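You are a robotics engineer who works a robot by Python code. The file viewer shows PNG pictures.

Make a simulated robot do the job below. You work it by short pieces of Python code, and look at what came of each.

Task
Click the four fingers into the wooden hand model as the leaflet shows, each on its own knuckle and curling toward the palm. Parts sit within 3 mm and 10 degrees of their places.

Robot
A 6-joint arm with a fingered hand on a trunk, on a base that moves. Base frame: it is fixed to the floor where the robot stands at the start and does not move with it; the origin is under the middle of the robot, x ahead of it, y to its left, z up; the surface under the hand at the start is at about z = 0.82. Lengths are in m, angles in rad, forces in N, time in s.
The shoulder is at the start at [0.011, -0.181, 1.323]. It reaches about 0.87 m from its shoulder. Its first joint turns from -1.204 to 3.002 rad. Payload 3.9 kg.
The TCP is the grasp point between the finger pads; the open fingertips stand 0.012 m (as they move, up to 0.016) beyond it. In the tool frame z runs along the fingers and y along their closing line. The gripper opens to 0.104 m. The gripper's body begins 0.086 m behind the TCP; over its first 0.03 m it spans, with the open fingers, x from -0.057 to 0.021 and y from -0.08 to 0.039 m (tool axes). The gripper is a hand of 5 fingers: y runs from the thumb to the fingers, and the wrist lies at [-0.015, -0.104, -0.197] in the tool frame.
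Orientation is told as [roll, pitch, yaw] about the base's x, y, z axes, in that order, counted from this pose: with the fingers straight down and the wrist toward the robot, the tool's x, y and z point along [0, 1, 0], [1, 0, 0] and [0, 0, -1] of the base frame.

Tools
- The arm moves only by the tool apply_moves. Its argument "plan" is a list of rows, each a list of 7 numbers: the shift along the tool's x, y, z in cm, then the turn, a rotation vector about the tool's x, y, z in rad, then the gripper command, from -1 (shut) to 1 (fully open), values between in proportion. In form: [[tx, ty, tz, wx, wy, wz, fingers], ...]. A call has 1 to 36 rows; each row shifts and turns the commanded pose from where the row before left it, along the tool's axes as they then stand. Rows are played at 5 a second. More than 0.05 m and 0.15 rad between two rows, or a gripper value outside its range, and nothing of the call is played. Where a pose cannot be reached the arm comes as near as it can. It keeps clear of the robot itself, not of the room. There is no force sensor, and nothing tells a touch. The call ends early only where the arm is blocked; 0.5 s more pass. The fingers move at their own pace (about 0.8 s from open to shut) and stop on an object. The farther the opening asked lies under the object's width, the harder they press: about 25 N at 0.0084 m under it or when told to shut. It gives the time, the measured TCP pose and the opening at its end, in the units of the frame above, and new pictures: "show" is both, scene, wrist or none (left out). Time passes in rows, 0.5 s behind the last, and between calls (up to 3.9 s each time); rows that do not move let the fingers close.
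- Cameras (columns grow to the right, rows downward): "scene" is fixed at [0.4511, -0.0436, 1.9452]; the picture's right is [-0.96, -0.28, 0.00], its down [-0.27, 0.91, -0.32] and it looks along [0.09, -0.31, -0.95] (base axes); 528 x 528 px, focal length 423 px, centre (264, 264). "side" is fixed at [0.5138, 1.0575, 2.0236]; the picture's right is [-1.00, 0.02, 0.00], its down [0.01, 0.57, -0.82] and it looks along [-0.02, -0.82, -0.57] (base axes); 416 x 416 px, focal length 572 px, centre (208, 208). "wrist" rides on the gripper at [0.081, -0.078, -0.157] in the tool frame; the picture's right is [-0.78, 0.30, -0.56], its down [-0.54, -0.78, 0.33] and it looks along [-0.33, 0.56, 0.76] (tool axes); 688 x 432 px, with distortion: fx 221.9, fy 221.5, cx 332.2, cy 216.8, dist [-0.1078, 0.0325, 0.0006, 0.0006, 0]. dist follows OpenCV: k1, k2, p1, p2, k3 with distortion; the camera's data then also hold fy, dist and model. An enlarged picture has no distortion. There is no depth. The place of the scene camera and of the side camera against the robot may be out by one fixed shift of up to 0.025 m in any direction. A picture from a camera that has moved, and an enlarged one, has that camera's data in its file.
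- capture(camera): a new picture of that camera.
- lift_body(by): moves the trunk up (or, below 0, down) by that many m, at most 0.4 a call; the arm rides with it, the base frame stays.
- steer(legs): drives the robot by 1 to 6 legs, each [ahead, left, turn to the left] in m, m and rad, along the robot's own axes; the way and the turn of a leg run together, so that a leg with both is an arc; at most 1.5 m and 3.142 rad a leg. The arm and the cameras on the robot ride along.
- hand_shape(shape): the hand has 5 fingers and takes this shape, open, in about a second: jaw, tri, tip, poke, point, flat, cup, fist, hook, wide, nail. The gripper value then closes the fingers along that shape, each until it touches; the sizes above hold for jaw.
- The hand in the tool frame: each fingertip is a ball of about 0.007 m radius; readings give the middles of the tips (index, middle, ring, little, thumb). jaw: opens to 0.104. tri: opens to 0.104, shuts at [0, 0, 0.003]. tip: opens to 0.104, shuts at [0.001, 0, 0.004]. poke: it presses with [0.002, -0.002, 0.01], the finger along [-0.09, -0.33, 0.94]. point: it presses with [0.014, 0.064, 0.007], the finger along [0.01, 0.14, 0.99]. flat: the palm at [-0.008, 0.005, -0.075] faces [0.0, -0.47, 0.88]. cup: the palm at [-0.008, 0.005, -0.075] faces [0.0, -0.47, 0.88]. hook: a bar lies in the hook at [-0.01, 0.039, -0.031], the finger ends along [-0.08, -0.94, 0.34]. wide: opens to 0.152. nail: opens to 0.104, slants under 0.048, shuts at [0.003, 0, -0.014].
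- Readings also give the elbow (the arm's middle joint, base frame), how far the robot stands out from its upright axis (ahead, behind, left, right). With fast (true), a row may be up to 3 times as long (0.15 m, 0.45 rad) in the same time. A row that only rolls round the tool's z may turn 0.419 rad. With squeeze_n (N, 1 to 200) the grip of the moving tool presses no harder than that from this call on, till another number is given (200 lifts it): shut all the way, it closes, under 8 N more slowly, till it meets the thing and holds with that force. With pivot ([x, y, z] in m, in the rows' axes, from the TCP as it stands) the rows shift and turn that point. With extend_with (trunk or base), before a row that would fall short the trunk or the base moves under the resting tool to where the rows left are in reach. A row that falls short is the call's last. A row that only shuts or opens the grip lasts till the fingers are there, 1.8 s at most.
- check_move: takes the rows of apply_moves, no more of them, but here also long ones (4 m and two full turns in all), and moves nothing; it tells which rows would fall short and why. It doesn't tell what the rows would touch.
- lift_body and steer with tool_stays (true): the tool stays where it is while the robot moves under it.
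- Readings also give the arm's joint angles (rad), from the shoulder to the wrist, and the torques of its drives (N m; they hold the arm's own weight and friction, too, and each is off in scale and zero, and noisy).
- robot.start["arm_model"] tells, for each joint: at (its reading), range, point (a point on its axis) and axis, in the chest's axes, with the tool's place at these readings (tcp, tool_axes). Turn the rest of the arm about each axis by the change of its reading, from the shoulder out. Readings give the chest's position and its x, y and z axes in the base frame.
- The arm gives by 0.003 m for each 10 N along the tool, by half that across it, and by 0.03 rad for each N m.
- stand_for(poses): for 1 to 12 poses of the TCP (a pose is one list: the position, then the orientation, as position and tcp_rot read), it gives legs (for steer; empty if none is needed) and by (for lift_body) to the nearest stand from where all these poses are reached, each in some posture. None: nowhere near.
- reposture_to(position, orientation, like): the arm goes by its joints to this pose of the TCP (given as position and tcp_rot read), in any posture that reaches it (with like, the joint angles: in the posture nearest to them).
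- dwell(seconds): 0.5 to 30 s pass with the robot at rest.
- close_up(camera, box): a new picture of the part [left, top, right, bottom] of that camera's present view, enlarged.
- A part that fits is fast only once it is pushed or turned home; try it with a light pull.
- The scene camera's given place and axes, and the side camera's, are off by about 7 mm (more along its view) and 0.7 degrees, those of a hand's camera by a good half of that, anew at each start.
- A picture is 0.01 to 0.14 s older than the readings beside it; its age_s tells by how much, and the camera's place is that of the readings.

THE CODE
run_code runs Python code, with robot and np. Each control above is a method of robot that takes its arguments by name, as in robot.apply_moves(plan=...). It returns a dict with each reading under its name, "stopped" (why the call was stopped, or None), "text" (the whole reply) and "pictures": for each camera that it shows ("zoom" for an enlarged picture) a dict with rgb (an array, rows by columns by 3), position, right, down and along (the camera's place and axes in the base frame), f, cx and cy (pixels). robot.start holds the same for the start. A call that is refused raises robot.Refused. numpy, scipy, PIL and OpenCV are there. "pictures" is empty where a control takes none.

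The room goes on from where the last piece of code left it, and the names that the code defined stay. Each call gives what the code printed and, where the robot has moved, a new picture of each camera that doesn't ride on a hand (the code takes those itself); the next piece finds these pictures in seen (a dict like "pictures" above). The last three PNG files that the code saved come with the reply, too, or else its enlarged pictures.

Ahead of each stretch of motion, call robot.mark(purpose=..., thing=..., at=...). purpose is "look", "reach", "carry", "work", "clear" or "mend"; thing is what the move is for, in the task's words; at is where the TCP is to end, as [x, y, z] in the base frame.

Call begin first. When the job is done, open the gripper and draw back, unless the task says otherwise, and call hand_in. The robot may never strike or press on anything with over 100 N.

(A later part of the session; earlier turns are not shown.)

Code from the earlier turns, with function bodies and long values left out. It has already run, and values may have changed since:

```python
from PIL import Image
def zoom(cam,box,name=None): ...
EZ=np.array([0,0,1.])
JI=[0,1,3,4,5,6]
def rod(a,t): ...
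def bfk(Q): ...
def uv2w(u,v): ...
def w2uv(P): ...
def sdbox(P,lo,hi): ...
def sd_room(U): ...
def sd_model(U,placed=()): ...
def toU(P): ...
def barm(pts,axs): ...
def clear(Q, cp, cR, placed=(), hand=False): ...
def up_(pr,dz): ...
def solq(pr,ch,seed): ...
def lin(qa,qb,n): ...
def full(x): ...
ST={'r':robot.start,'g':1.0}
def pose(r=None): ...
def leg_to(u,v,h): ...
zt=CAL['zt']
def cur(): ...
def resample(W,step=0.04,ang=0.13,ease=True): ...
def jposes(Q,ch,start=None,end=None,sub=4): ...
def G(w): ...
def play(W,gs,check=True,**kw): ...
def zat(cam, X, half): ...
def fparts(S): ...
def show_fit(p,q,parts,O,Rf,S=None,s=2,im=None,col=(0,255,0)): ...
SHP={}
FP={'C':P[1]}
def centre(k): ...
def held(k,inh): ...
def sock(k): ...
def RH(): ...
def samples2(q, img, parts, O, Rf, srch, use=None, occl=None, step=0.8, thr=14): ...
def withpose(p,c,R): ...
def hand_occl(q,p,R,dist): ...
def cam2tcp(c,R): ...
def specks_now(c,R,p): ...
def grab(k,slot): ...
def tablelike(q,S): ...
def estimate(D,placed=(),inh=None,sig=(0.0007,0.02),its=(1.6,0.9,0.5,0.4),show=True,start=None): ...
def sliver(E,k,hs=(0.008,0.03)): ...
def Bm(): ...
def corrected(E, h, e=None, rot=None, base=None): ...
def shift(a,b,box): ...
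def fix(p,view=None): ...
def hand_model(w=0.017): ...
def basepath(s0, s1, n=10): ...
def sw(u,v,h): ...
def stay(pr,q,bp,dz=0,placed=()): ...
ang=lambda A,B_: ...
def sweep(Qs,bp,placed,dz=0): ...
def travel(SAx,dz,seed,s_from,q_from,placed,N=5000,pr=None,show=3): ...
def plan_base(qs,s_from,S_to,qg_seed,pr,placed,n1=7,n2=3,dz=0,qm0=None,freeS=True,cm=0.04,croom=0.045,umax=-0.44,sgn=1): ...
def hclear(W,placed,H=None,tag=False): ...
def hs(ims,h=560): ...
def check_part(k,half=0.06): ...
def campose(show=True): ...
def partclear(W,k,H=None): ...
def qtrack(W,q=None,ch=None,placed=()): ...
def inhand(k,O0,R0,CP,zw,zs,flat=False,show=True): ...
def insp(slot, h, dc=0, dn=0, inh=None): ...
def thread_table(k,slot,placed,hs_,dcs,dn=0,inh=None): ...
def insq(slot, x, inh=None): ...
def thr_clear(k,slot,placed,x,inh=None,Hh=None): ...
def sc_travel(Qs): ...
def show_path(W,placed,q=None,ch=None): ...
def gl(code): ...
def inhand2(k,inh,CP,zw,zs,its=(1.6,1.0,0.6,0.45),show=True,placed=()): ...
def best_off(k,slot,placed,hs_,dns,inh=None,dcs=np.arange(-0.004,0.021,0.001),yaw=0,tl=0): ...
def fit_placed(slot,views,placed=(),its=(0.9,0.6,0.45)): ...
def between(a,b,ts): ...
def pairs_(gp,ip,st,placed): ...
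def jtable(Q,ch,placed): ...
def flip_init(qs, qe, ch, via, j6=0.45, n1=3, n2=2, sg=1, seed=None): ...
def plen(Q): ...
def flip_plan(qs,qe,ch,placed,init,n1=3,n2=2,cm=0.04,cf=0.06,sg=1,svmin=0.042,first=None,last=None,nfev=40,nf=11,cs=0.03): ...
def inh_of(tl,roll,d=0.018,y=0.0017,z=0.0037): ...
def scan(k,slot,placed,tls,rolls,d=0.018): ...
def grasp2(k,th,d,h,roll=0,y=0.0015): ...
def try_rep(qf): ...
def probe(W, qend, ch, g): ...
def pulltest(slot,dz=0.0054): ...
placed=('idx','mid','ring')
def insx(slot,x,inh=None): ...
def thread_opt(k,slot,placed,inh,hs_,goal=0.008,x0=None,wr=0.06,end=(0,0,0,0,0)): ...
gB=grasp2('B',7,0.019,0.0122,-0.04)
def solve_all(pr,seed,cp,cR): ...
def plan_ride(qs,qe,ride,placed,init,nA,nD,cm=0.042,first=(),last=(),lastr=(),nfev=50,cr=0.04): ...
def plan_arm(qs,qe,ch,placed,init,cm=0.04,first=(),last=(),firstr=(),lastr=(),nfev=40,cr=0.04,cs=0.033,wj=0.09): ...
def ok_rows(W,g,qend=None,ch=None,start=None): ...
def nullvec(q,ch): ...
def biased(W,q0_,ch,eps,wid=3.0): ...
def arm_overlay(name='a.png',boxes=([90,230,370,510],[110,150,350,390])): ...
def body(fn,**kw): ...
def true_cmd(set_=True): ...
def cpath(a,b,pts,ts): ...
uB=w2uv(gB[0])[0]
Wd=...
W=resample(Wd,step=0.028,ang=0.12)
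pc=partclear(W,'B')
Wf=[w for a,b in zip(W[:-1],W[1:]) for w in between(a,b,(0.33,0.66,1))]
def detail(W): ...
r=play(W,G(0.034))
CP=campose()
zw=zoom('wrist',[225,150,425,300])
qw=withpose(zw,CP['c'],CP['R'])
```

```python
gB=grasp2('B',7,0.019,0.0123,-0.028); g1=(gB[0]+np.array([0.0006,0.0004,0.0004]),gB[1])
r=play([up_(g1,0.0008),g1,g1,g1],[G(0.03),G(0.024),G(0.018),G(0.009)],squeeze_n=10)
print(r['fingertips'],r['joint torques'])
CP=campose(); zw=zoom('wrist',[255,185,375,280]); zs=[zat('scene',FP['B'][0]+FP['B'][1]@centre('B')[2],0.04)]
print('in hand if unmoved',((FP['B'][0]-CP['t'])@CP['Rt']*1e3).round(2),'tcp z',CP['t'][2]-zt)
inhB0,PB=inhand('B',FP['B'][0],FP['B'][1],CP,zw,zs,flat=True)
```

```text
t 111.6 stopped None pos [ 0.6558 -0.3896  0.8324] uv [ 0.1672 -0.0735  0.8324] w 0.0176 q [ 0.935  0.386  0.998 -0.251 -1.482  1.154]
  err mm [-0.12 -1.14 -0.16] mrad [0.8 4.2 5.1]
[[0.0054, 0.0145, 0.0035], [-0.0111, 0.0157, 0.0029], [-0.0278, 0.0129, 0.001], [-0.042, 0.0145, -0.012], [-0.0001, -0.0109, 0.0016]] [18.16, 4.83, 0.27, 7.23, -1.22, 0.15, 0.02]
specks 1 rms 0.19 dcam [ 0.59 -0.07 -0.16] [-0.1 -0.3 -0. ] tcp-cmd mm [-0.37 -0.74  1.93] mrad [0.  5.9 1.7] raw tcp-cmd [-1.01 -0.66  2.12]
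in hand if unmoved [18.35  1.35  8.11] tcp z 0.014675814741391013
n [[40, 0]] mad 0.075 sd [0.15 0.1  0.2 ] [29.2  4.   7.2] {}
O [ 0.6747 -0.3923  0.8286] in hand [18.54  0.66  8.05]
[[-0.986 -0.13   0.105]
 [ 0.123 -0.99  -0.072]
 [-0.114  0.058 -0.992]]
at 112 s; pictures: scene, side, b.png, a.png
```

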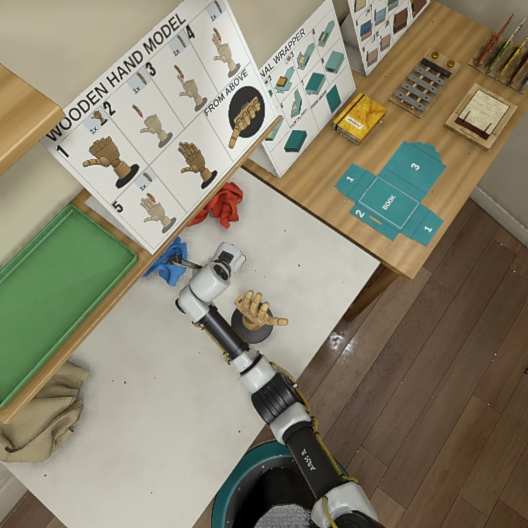

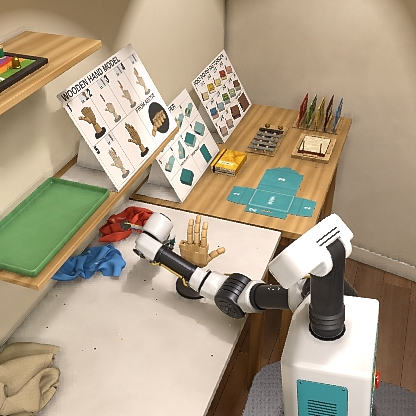

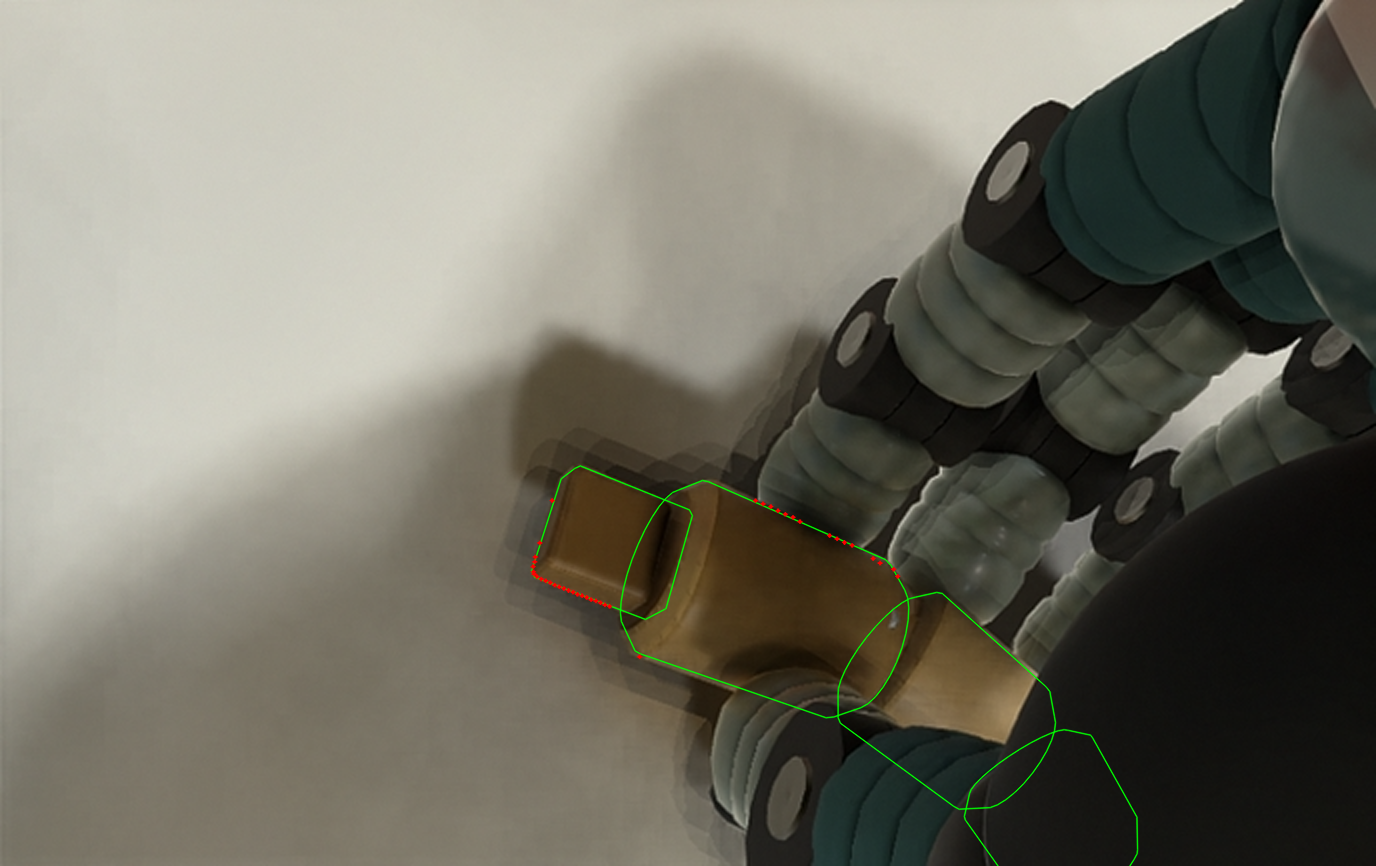

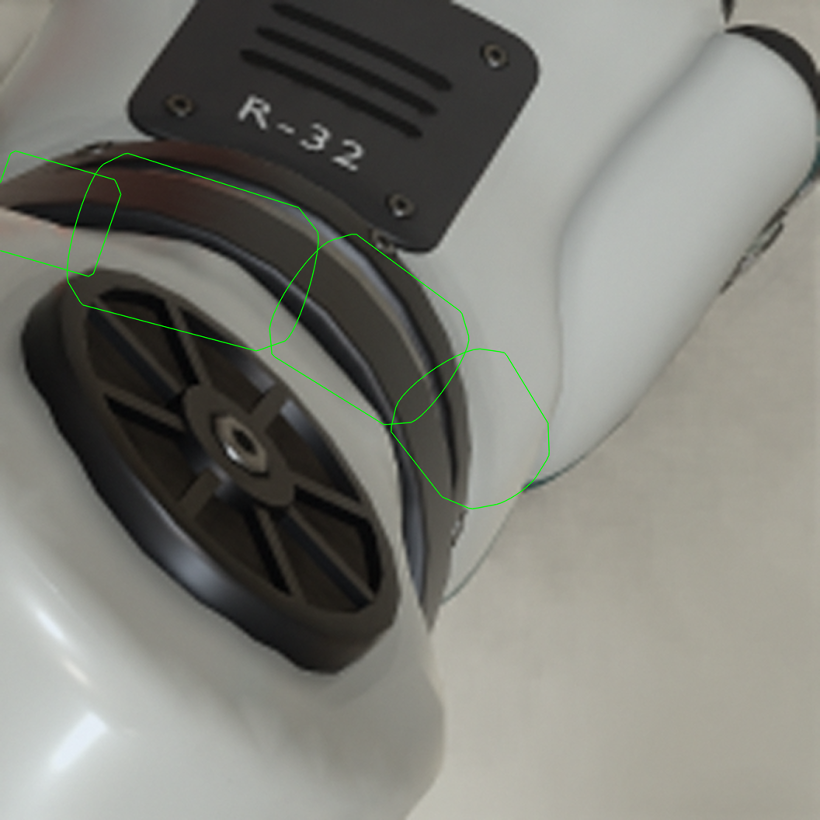

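```python
inhB1=(np.array([0.0192,-0.0002,0.0062]),rod(np.array([1.,0,0]),0.0)@inhB0[1])
def with_roll(inh,ro):
    a=inh[1][:,0]; cur_=inh[1][1,2]; R=rod(a,ro-cur_)@inh[1]
    if abs(R[1,2]-ro)>0.02: R=rod(a,cur_-ro)@inh[1]
    return inh[0],R
Hh=hand_model(0.0165)
for ro in (-0.07,-0.03,0.0,0.04):
    inh=with_roll(inhB1,ro); print('roll',inh[1][1,2].round(3),[(round(c[0]*1e3,1),int(c[1])) for c in (thr_clear('B','little',placed,(h,0,0,0,0),inh,Hh)[0] for h in (0.012,0.006,0.002,-0.005,-0.0107,-0.0125))])
inh=with_roll(inhB1,-0.01)
for h in (0.006,-0.0107):
    w=insq('little',(h,0,0,0,0),inh); d=sd_model(toU(w[0]+Hh[:,:3]@w[1].T),placed)-Hh[:,3]; i=np.argsort(d)[:14]; print(np.column_stack([i,d[i]*1e3,Hh[i]*1e3]).round(1))
```

```text
roll -0.074 [(np.float64(3.1), 106), (np.float64(3.8), 106), (np.float64(3.8), 106), (np.float64(2.7), 202), (np.float64(0.8), 201), (np.float64(0.3), 201)]
roll -0.03 [(np.float64(4.0), 106), (np.float64(4.7), 106), (np.float64(4.7), 106), (np.float64(2.1), 202), (np.float64(-0.0), 201), (np.float64(-0.5), 201)]
roll -0.001 [(np.float64(4.6), 106), (np.float64(4.7), 30), (np.float64(4.0), 44), (np.float64(1.7), 201), (np.float64(-0.5), 201), (np.float64(-1.0), 201)]
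roll 0.039 [(np.float64(4.2), 30), (np.float64(3.5), 29), (np.float64(2.8), 44), (np.float64(1.0), 194), (np.float64(-1.2), 201), (np.float64(-1.7), 201)]
[[ 30.    5.  -14.   10.  -85.9  12.6]
 [106.    5.1   0.  -19.  -10.7   8.1]
 [  1.    5.2   8.   15.  -83.2  12.6]
 [107.    5.2   0.  -17.5  -7.5   7.9]
 [ 15.    5.3  -3.   15.  -83.2  12.6]
 [ 44.    5.3 -25.   10.  -85.9  12.6]
 [ 16.    5.4  -3.   10.  -85.9  12.6]
 [ 29.    5.4 -14.   15.  -83.2  12.6]
 [105.    5.5   0.  -20.4 -13.8   8.4]
 [  2.    5.6   8.   10.  -85.9  12.6]
 [ 31.    5.8 -14.    5.  -88.6  12.7]
 [108.    5.9   0.  -16.1  -4.3   7.7]
 [ 45.    5.9 -25.    5.  -88.6  12.7]
 [ 43.    6.  -25.   15.  -83.2  12.6]]
[[201.   -0.4 -43.7  14.3 -18.3   6.8]
 [202.   -0.1 -43.3  12.8 -14.7   6.7]
 [200.    0.4 -44.   15.7 -22.    7. ]
 [203.    1.2 -43.   11.4 -11.    6.5]
 [194.    1.4 -45.1  20.1 -44.6   8. ]
 [199.    1.5 -44.2  16.6 -25.8   7.2]
 [193.    1.7 -45.2  19.9 -48.3   8.1]
 [195.    1.9 -45.   20.4 -41.    8. ]
 [ 29.    2.2 -14.   15.  -83.2  12.6]
 [196.    2.2 -44.8  19.4 -37.2   7.8]
 [192.    2.6 -45.3  19.7 -51.9   8.1]
 [ 43.    2.6 -25.   15.  -83.2  12.6]
 [ 44.    2.7 -25.   10.  -85.9  12.6]
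 [ 30.    2.9 -14.   10.  -85.9  12.6]]
at 112 s; pictures: none, as the robot has not moved
```

```python
INH=with_roll(inhB1,-0.02)
HM=np.vstack([hand_model(0.0165)[:-1],np.repeat(held('B',INH)[::2],3,0),hand_model(0.0165)[-1:]])
trv=Wd[0]; g0=ST['cmd']; ug=w2uv(g0[0])[0]
Wd2=[up_(g0,0.006),up_(g0,0.016)]+cpath(g0,trv,[(ug[0],ug[1]+0.012,0.858),(0.166,-0.035,0.865),(0.165,0.0,0.872),(0.165,0.05,0.884),(0.166,0.10,0.899)],[0,0.08,0.25,0.5,0.75])+[trv]
W=[Wd2[0]]+resample(Wd2,step=0.028,ang=0.12); T=show_path(W,placed); detail(W)
robot.mark(purpose='carry',thing='little finger',at=[float(x) for x in insp('little',-0.0107)[0]])
r=play(W,G(0.009)); print(r['fingertips'])
CP=campose(); zw=zoom('wrist',[255,185,375,280]); Oh=CP['t']+CP['Rt']@INH[0]; Rh=CP['Rt']@INH[1]
zs=[zat(c_,Oh+Rh@centre('B')[1],0.05) for c_ in ('scene','side')]
inhB2=inhand2('B',INH,CP,zw,zs)
```

```text
u v z | q | self room(arm) model(arm) sv | model(hand) room(hand)
[[ 0.167 -0.072  0.839  0.947  0.391  0.985 -0.246 -1.478  1.153  0.106  0.057  0.03  -0.086  0.055  0.006]
 [ 0.167 -0.07   0.85   0.959  0.391  1.007 -0.248 -1.508  1.142  0.107  0.045  0.033 -0.088  0.053  0.018]
 [ 0.166 -0.047  0.862  0.94   0.358  1.092 -0.269 -1.564  1.121  0.103  0.034  0.046 -0.097  0.045  0.028]
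 [ 0.166 -0.022  0.868  0.906  0.322  1.188 -0.289 -1.592  1.067  0.097  0.03   0.046 -0.106  0.041  0.03 ]
 [ 0.165  0.004  0.873  0.875  0.282  1.274 -0.31  -1.606  0.997  0.091  0.027  0.05  -0.115  0.04   0.031]
 [ 0.165  0.029  0.879  0.853  0.238  1.345 -0.334 -1.613  0.921  0.085  0.023  0.06  -0.123  0.046  0.032]
 [ 0.165  0.055  0.885  0.838  0.191  1.406 -0.359 -1.615  0.843  0.079  0.018  0.075 -0.129  0.058  0.034]
 [ 0.166  0.08   0.893  0.83   0.141  1.455 -0.385 -1.614  0.761  0.073  0.025  0.093 -0.134  0.072  0.036]
 [ 0.166  0.104  0.901  0.827  0.089  1.497 -0.41  -1.612  0.678  0.067  0.026  0.113 -0.138  0.089  0.04 ]
 [ 0.166  0.129  0.909  0.828  0.036  1.533 -0.434 -1.609  0.593  0.061  0.026  0.133 -0.141  0.105  0.048]
 [ 0.167  0.144  0.915  0.831  0.003  1.551 -0.447 -1.606  0.542  0.057  0.026  0.146 -0.142  0.114  0.054]
 [ 0.167  0.15   0.917  0.832 -0.011  1.557 -0.453 -1.605  0.52   0.056  0.027  0.151 -0.143  0.119  0.058]]
[[ 0.073  0.075  0.068  0.057  0.047  0.039  0.033  0.029  0.026  0.026  0.026  0.027]
 [12.    12.    12.    12.    12.    12.    12.    12.    12.    12.    12.    12.   ]
 [ 0.084  0.075  0.071  0.073  0.078  0.082  0.086  0.089  0.091  0.093  0.093  0.094]
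 [ 3.     3.     3.     3.     3.     3.     3.     4.     4.     4.     5.     5.   ]
 [ 0.03   0.033  0.046  0.046  0.05   0.06   0.075  0.093  0.113  0.133  0.146  0.151]
 [ 7.     7.     1.     1.     0.     0.     0.     0.     0.     0.     0.     0.   ]]
t 114.4 stopped None pos [ 0.7398 -0.1816  0.917 ] uv [0.1671 0.1509 0.917 ] w 0.0164 q [ 0.834 -0.019  1.56  -0.461 -1.611  0.517]
  err mm [ 0.64  0.85 -0.01] mrad [ 3.4  1.8 -0.8]
[[0.0055, 0.0138, 0.0039], [-0.0106, 0.0152, 0.0025], [-0.0273, 0.0115, 0.0005], [-0.0425, 0.0135, -0.0119], [-0.0001, -0.0109, 0.0016]]
specks 4 rms 0.41 dcam [-1.23 -0.95 -0.54] [-0.3  1.1  0. ] tcp-cmd mm [-0.08 -0.03 -0.55] mrad [ 1.6  1.9 -0.7] raw tcp-cmd [ 1.3   0.96 -0.06]
n [113, 0, 13] in hand [19.23 -0.85  6.59] aux [-0.02  0.    0.   -0.19  0.07 -0.12] sd rot [47.4 24.2 12.5]
[[-0.987 -0.097  0.126]
 [ 0.099 -0.995  0.009]
 [-0.124 -0.022 -0.992]]
at 114 s; pictures: scene, side, b.png, a.png
```

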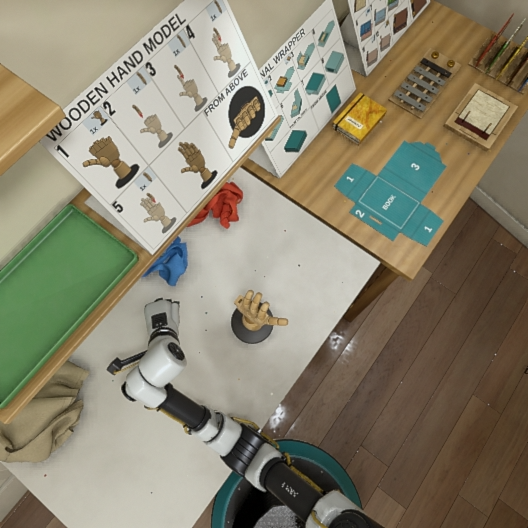

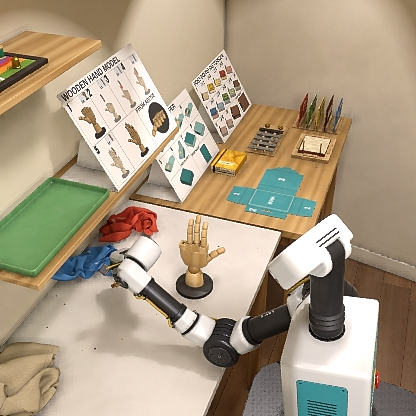

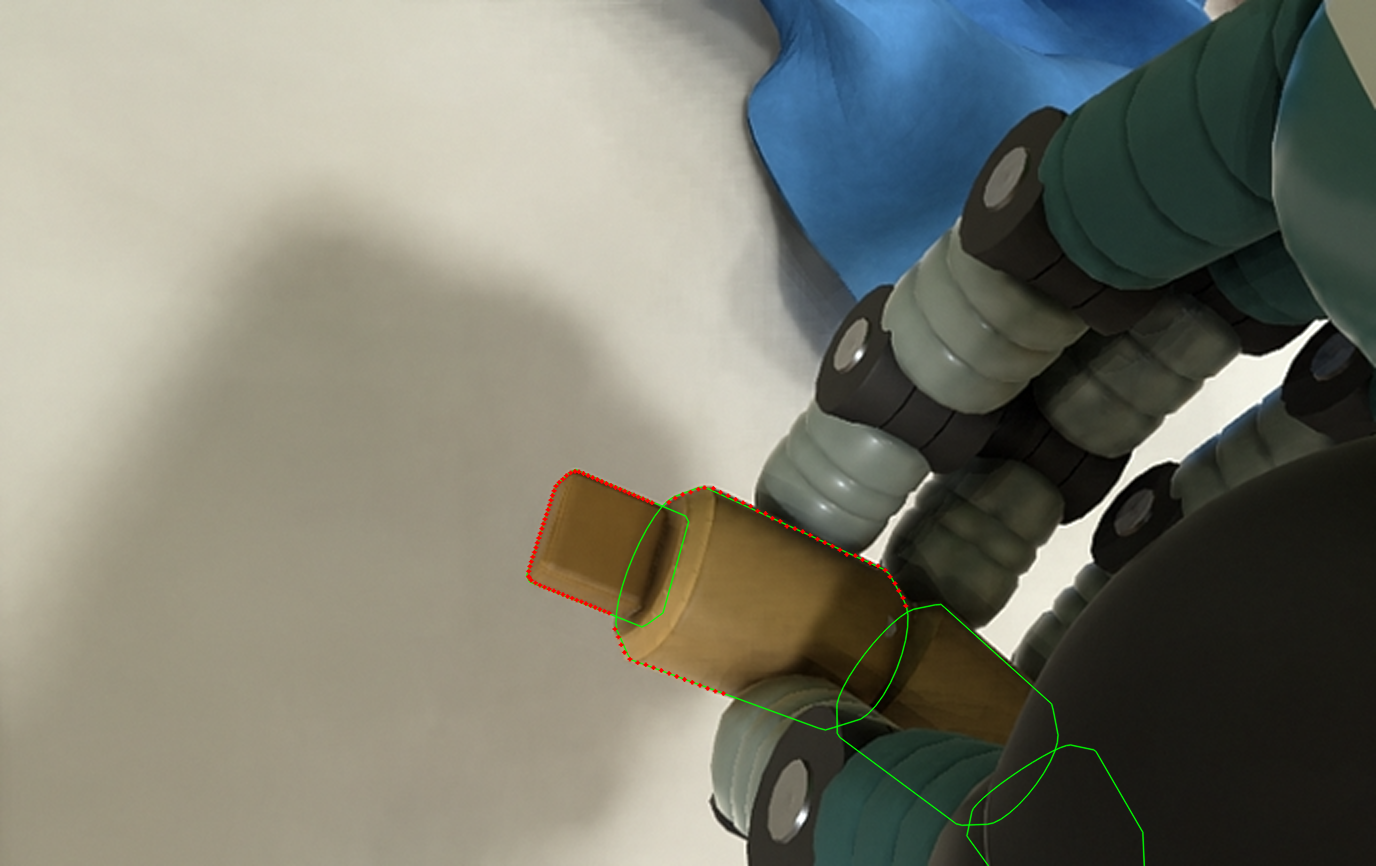

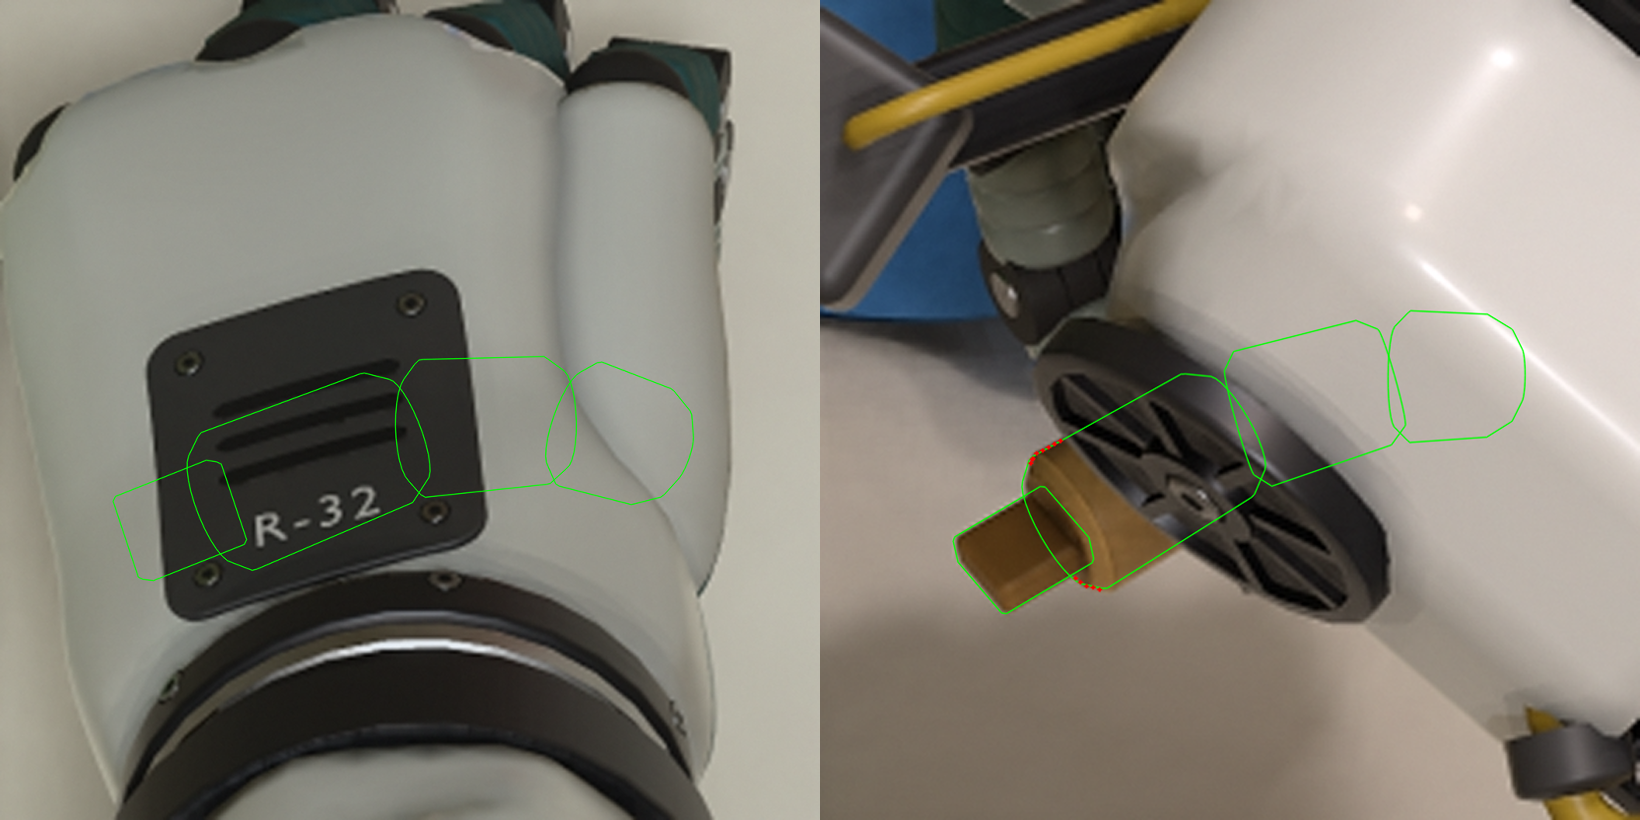

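```python
INH=inhB2; qn,ch=cur(); b0=tuple(ST['r']['robot x, y, heading']); S1=np.array([-0.55,0.45,-0.435])
cs_=[(rod(EZ,b[2]-b0[2])@(ch[0]-[b0[0],b0[1],0])+[b[0],b[1],0],rod(EZ,b[2]-b0[2])@ch[1]) for b in basepath(b0,sw(*S1),6)]
A_=np.column_stack(clear(np.tile(qn,(6,1)),np.array([c[0] for c in cs_]),np.array([c[1] for c in cs_]),placed,True)); print(A_.round(3).T)
if A_[:,2].min()>0.04 and A_[:,1].min()>0.02:
    r=body(robot.steer,legs=[leg_to(*S1)])
    p,Rr=pose(); Wz=[(p+EZ*z_,Rr) for z_ in np.linspace(0,0.18,10)]; mc=min(d for d,i in hclear(Wz,placed)); rc=min((sd_room(toU(w[0]+HM[:,:3]@w[1].T))-HM[:,3]).min() for w in Wz); print(mc,rc)
    if mc>0.04 and rc>0.035:
        r=body(robot.lift_body,by=0.18); true_cmd(); print(r['fingertips'],r['chest axes'])
        CP=campose(); zw=zoom('wrist',[255,185,375,280]); Oh=CP['t']+CP['Rt']@INH[0]; Rh=CP['Rt']@INH[1]
        zs=[zat(c_,Oh+Rh@centre('B')[1],0.05) for c_ in ('scene','side')]
        inhB3=inhand2('B',INH,CP,zw,zs)
```

```text
[[0.055 0.055 0.055 0.055 0.055 0.055]
 [0.027 0.028 0.033 0.041 0.052 0.065]
 [0.121 0.101 0.089 0.077 0.063 0.056]]
t 116.2 stopped None pos [ 0.6253 -0.1715  0.9161] uv [0.0571 0.1173 0.9161] w 0.0154 q [ 0.834 -0.019  1.559 -0.459 -1.611  0.518]
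  err mm [ 6.76 -2.31 -1.71] mrad [6.3 2.7 6.2]
  base [-0.555   0.4529] -0.444 dz 0.0008 [-0.246, 0.211]
0.04996089542575289 0.04834297007249391
t 119.0 stopped None pos [ 0.6258 -0.1715  1.0943] uv [0.0576 0.1175 1.0943] w 0.016 q [ 0.778 -0.017  1.405 -0.459 -1.527  0.56 ]
  err mm [ 7.16 -2.21 -4.01] mrad [6.3 2.7 6.2]
  base [-0.5549  0.4529] -0.444 dz 0.1805 [-0.426, 0.031]
fit rms mm 0.55 vs my cmd mm [ 6.43 -2.29 -2.36] mrad [3.4 0.9 6.5] vs reading [-0.73 -0.09  1.65] [-2.9 -1.8  0.3]
[[0.0055, 0.0138, 0.0039], [-0.0106, 0.0152, 0.0025], [-0.0273, 0.0111, -0.0001], [-0.0425, 0.0135, -0.0119], [-0.0001, -0.0109, 0.0016]] [[0.9056, -0.4241, -0.0051], [0.4241, 0.9056, 0.0022], [0.0037, -0.0042, 1.0]]
specks 9 rms 0.44 dcam [-0.24  0.64 -0.74] [0.3 0.3 0.1] tcp-cmd mm [ 0.61 -0.32 -1.9 ] mrad [ 0.4  1.9 -1.3] raw tcp-cmd [ 0.88 -1.   -1.14]
n [112, 0, 2] in hand [19.43 -0.65  6.5 ] aux [-0.01 -0.    0.    0.03  0.08 -0.1 ] sd rot [47.6 23.5 13.2]
[[-0.988 -0.089  0.127]
 [ 0.095 -0.995  0.041]
 [-0.123 -0.052 -0.991]]
at 119 s; pictures: scene, side, b.png, a.png
```

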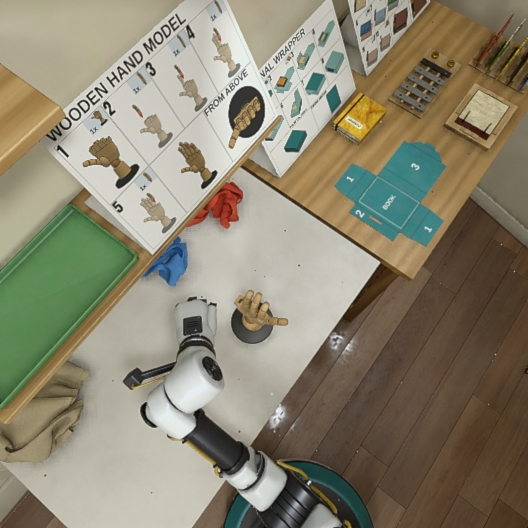

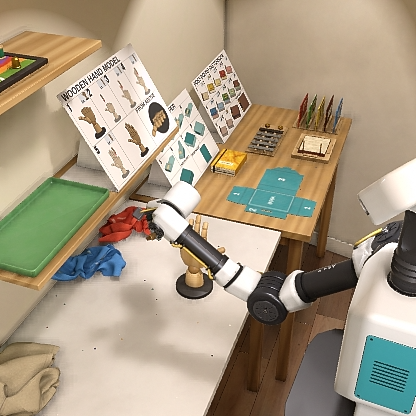

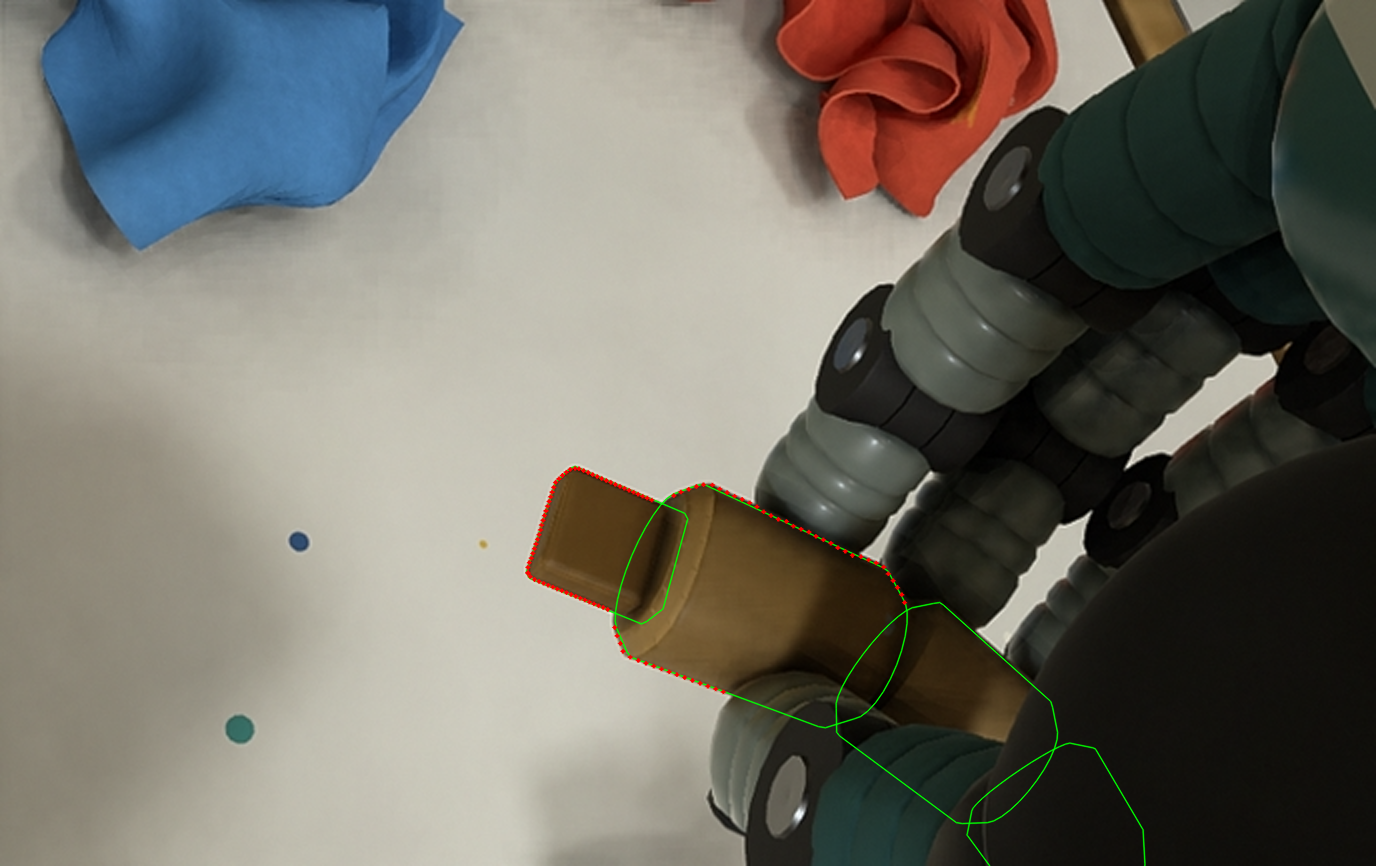

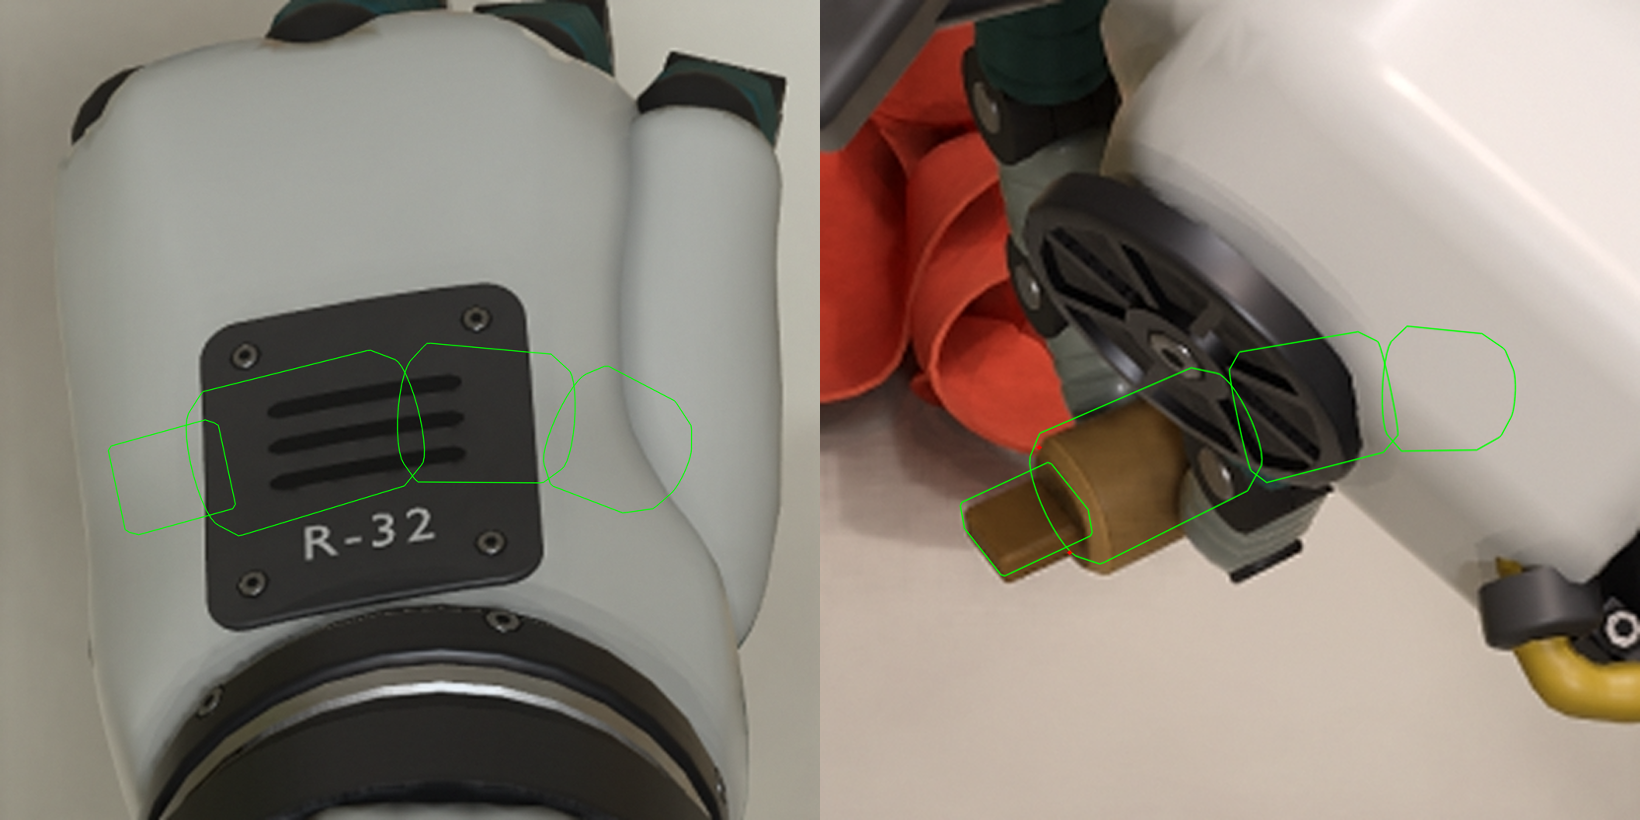

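```python
INH=(np.array([0.0191,-0.0004,0.007]),with_roll(inhB3,0.02)[1])
HM=np.vstack([hand_model(0.0165)[:-1],np.repeat(held('B',INH)[::2],3,0),hand_model(0.0165)[-1:]])
qn,ch=cur(); topB=insx('little',(0.108,0.010,-0.008,0,0,0)); qt,s=solq(topB,ch,full([0.5,0.75,0.85,-0.9,1.2,0])); print(qt[JI],s,hclear([topB],placed))
print(qtrack([insx('little',(h,0,0,0,0,0)) for h in (0.05,0,-0.015)],qt,ch,placed).round(3))
outs=[]
for ini in (lin(qn,qt,8)[1:-1],np.vstack([lin(qn,full([0.2,0.33,1.65,-0.15,-0.1,0.1]),5)[1:],lin(full([0.2,0.33,1.65,-0.15,-0.1,0.1]),qt,4)[1:-1]])):
    N_,Q_,c=plan_arm(qn,qt,ch,placed,ini,cm=0.05,last=(0.042,0.036,0.03),cr=0.05,nfev=80); print(c,plen(Q_)); outs.append((c,N_,Q_))
c,N6,Q6=min(outs,key=lambda o:o[0]); jtable(Q6,ch,placed)
```

```text
[ 0.5257  0.7353  0.8623 -0.9756  1.1812  0.1235] 0.5631894437653651 [(np.float64(0.03551577765290423), np.int64(211))]
[[ 0.465  0.679  0.802 -0.939  1.187 -0.012  0.123  0.158  0.047  0.067]
 [ 0.515  0.618  0.598 -0.949  1.262 -0.17   0.117  0.111  0.042  0.053]
 [ 0.545  0.6    0.513 -0.956  1.292 -0.226  0.116  0.097  0.03   0.046]]
0.009605664534862689 (np.float64(0.192), np.float64(2.49), np.float64(3.17))
0.009994906130889368 (np.float64(0.203), np.float64(2.5), np.float64(3.3))
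[[ 0.778 -0.017  1.405 -0.459 -1.527  0.56   0.058  0.12   1.095  0.108 -0.07  -0.992  0.049  0.061  0.098 -0.136]
 [ 0.734  0.021  1.441 -0.446 -1.388  0.488  0.067  0.098  1.1    0.195 -0.156 -0.968  0.042  0.056  0.088 -0.135]
 [ 0.69   0.059  1.478 -0.434 -1.249  0.416  0.075  0.078  1.109  0.284 -0.242 -0.928  0.036  0.054  0.081 -0.131]
 [ 0.635  0.109  1.498 -0.414 -1.079  0.361  0.082  0.057  1.114  0.381 -0.32  -0.867  0.033  0.05   0.075 -0.122]
 [ 0.581  0.158  1.519 -0.393 -0.909  0.306  0.087  0.041  1.122  0.477 -0.387 -0.789  0.032  0.05   0.078 -0.111]
 [ 0.511  0.202  1.514 -0.436 -0.693  0.292  0.088  0.028  1.126  0.572 -0.463 -0.677  0.032  0.05   0.081 -0.088]
 [ 0.442  0.245  1.509 -0.478 -0.477  0.278  0.087  0.025  1.129  0.663 -0.502 -0.555  0.037  0.053  0.08  -0.059]
 [ 0.405  0.311  1.461 -0.53  -0.264  0.285  0.087  0.017  1.136  0.737 -0.518 -0.434  0.051  0.055  0.07  -0.028]
 [ 0.369  0.376  1.414 -0.581 -0.051  0.291  0.084  0.016  1.137  0.808 -0.49  -0.326  0.066  0.058  0.062  0.005]
 [ 0.369  0.452  1.343 -0.636  0.153  0.296  0.083  0.011  1.145  0.867 -0.443 -0.228  0.085  0.063  0.058  0.035]
 [ 0.368  0.528  1.272 -0.692  0.358  0.3    0.077  0.008  1.146  0.917 -0.365 -0.163  0.102  0.069  0.052  0.063]
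 [ 0.399  0.594  1.178 -0.762  0.571  0.283  0.073  0.005  1.147  0.955 -0.273 -0.116  0.112  0.073  0.049  0.088]
 [ 0.429  0.66   1.083 -0.832  0.785  0.266  0.062 -0.001  1.142  0.98  -0.167 -0.109  0.121  0.081  0.044  0.09 ]
 [ 0.477  0.698  0.973 -0.904  0.983  0.195  0.052 -0.005  1.132  0.992 -0.071 -0.105  0.126  0.085  0.04   0.08 ]
 [ 0.526  0.735  0.862 -0.976  1.181  0.124  0.036 -0.011  1.121  0.992  0.034 -0.123  0.131  0.095  0.036  0.07 ]]
at 119 s; pictures: none, as the robot has not moved
```

```python
Wd=jposes(N6,ch,start=ST['cmd'],end=topB)+[insx('little',(0.097,0.014,-0.007,0,0,0)),insx('little',(0.087,0.016,-0.006,0,0,0))]
W=resample(Wd,step=0.026,ang=0.125); print(len(W),[round(d*1e3) for d,i in hclear(W,placed)])
qe,_=solq(W[-1],ch,qt); es=np.arange(-0.006,0.0061,0.0005); good=[]
for e in es:
    Wb=biased(W,qn,ch,e)
    if ok_rows(Wb,G(0.009))[0] and all(p.startswith('every') for p in probe(Wb,qe,ch,G(0.009))): good.append(e)
print(np.round(good,4))
```

```text
23 [90, 86, 79, 76, 76, 78, 80, 81, 77, 71, 64, 59, 55, 53, 51, 49, 47, 45, 42, 40, 35, 24, 19]
[-0.0025 -0.002  -0.0015 -0.001  -0.0005  0.      0.0005]
at 119 s; pictures: scene, side
```

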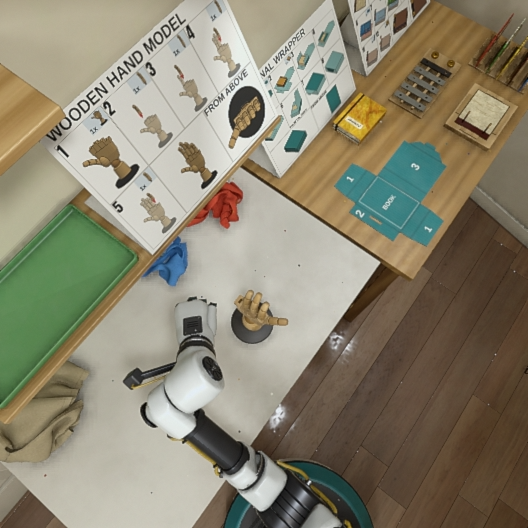

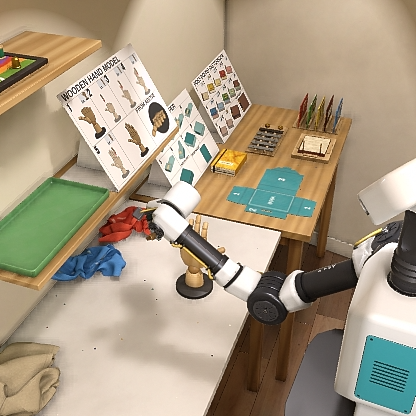

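```python
Wb=biased(W,qn,ch,-0.001); r=play(Wb,G(0.009)); print(r['fingertips'])
CP=campose(); zw=zoom('wrist',[255,185,375,280]); Oh=CP['t']+CP['Rt']@INH[0]; Rh=CP['Rt']@INH[1]
zs=[zat(c_,Oh+Rh@centre('B')[1]*0.8,0.05) for c_ in ('scene','side')]
inhB4=inhand2('B',INH,CP,zw,zs)
```

```text
t 124.0 stopped None pos [ 0.5514 -0.2859  1.1009] uv [ 0.0315 -0.0165  1.1009] w 0.0142 q [ 0.524  0.719  0.812 -0.97   1.201  0.066]
  err mm [-1.65  1.7   0.96] mrad [-0.9 -1.9 -0.4]
[[0.0055, 0.0138, 0.0039], [-0.0106, 0.0152, 0.0025], [-0.0285, 0.0107, -0.0006], [-0.0425, 0.0135, -0.0119], [0.001, -0.0119, 0.0016]]
specks 6 rms 0.43 dcam [ 0.08  0.   -0.96] [ 1.3 -1.1  0.8] tcp-cmd mm [-1.28  0.2  -0.19] mrad [-0.6 -2.9  2.2] raw tcp-cmd [-1.27  0.15  0.56]
n [106, 43, 20] in hand [18.87 -0.14  7.24] aux [ 0.03  0.08  0.    0.15  0.   -0.25] sd rot [30.6 14.9  8. ]
[[-0.992 -0.08   0.093]
 [ 0.084 -0.995  0.051]
 [-0.088 -0.058 -0.994]]
at 124 s; pictures: scene, side, b.png, a.png
```

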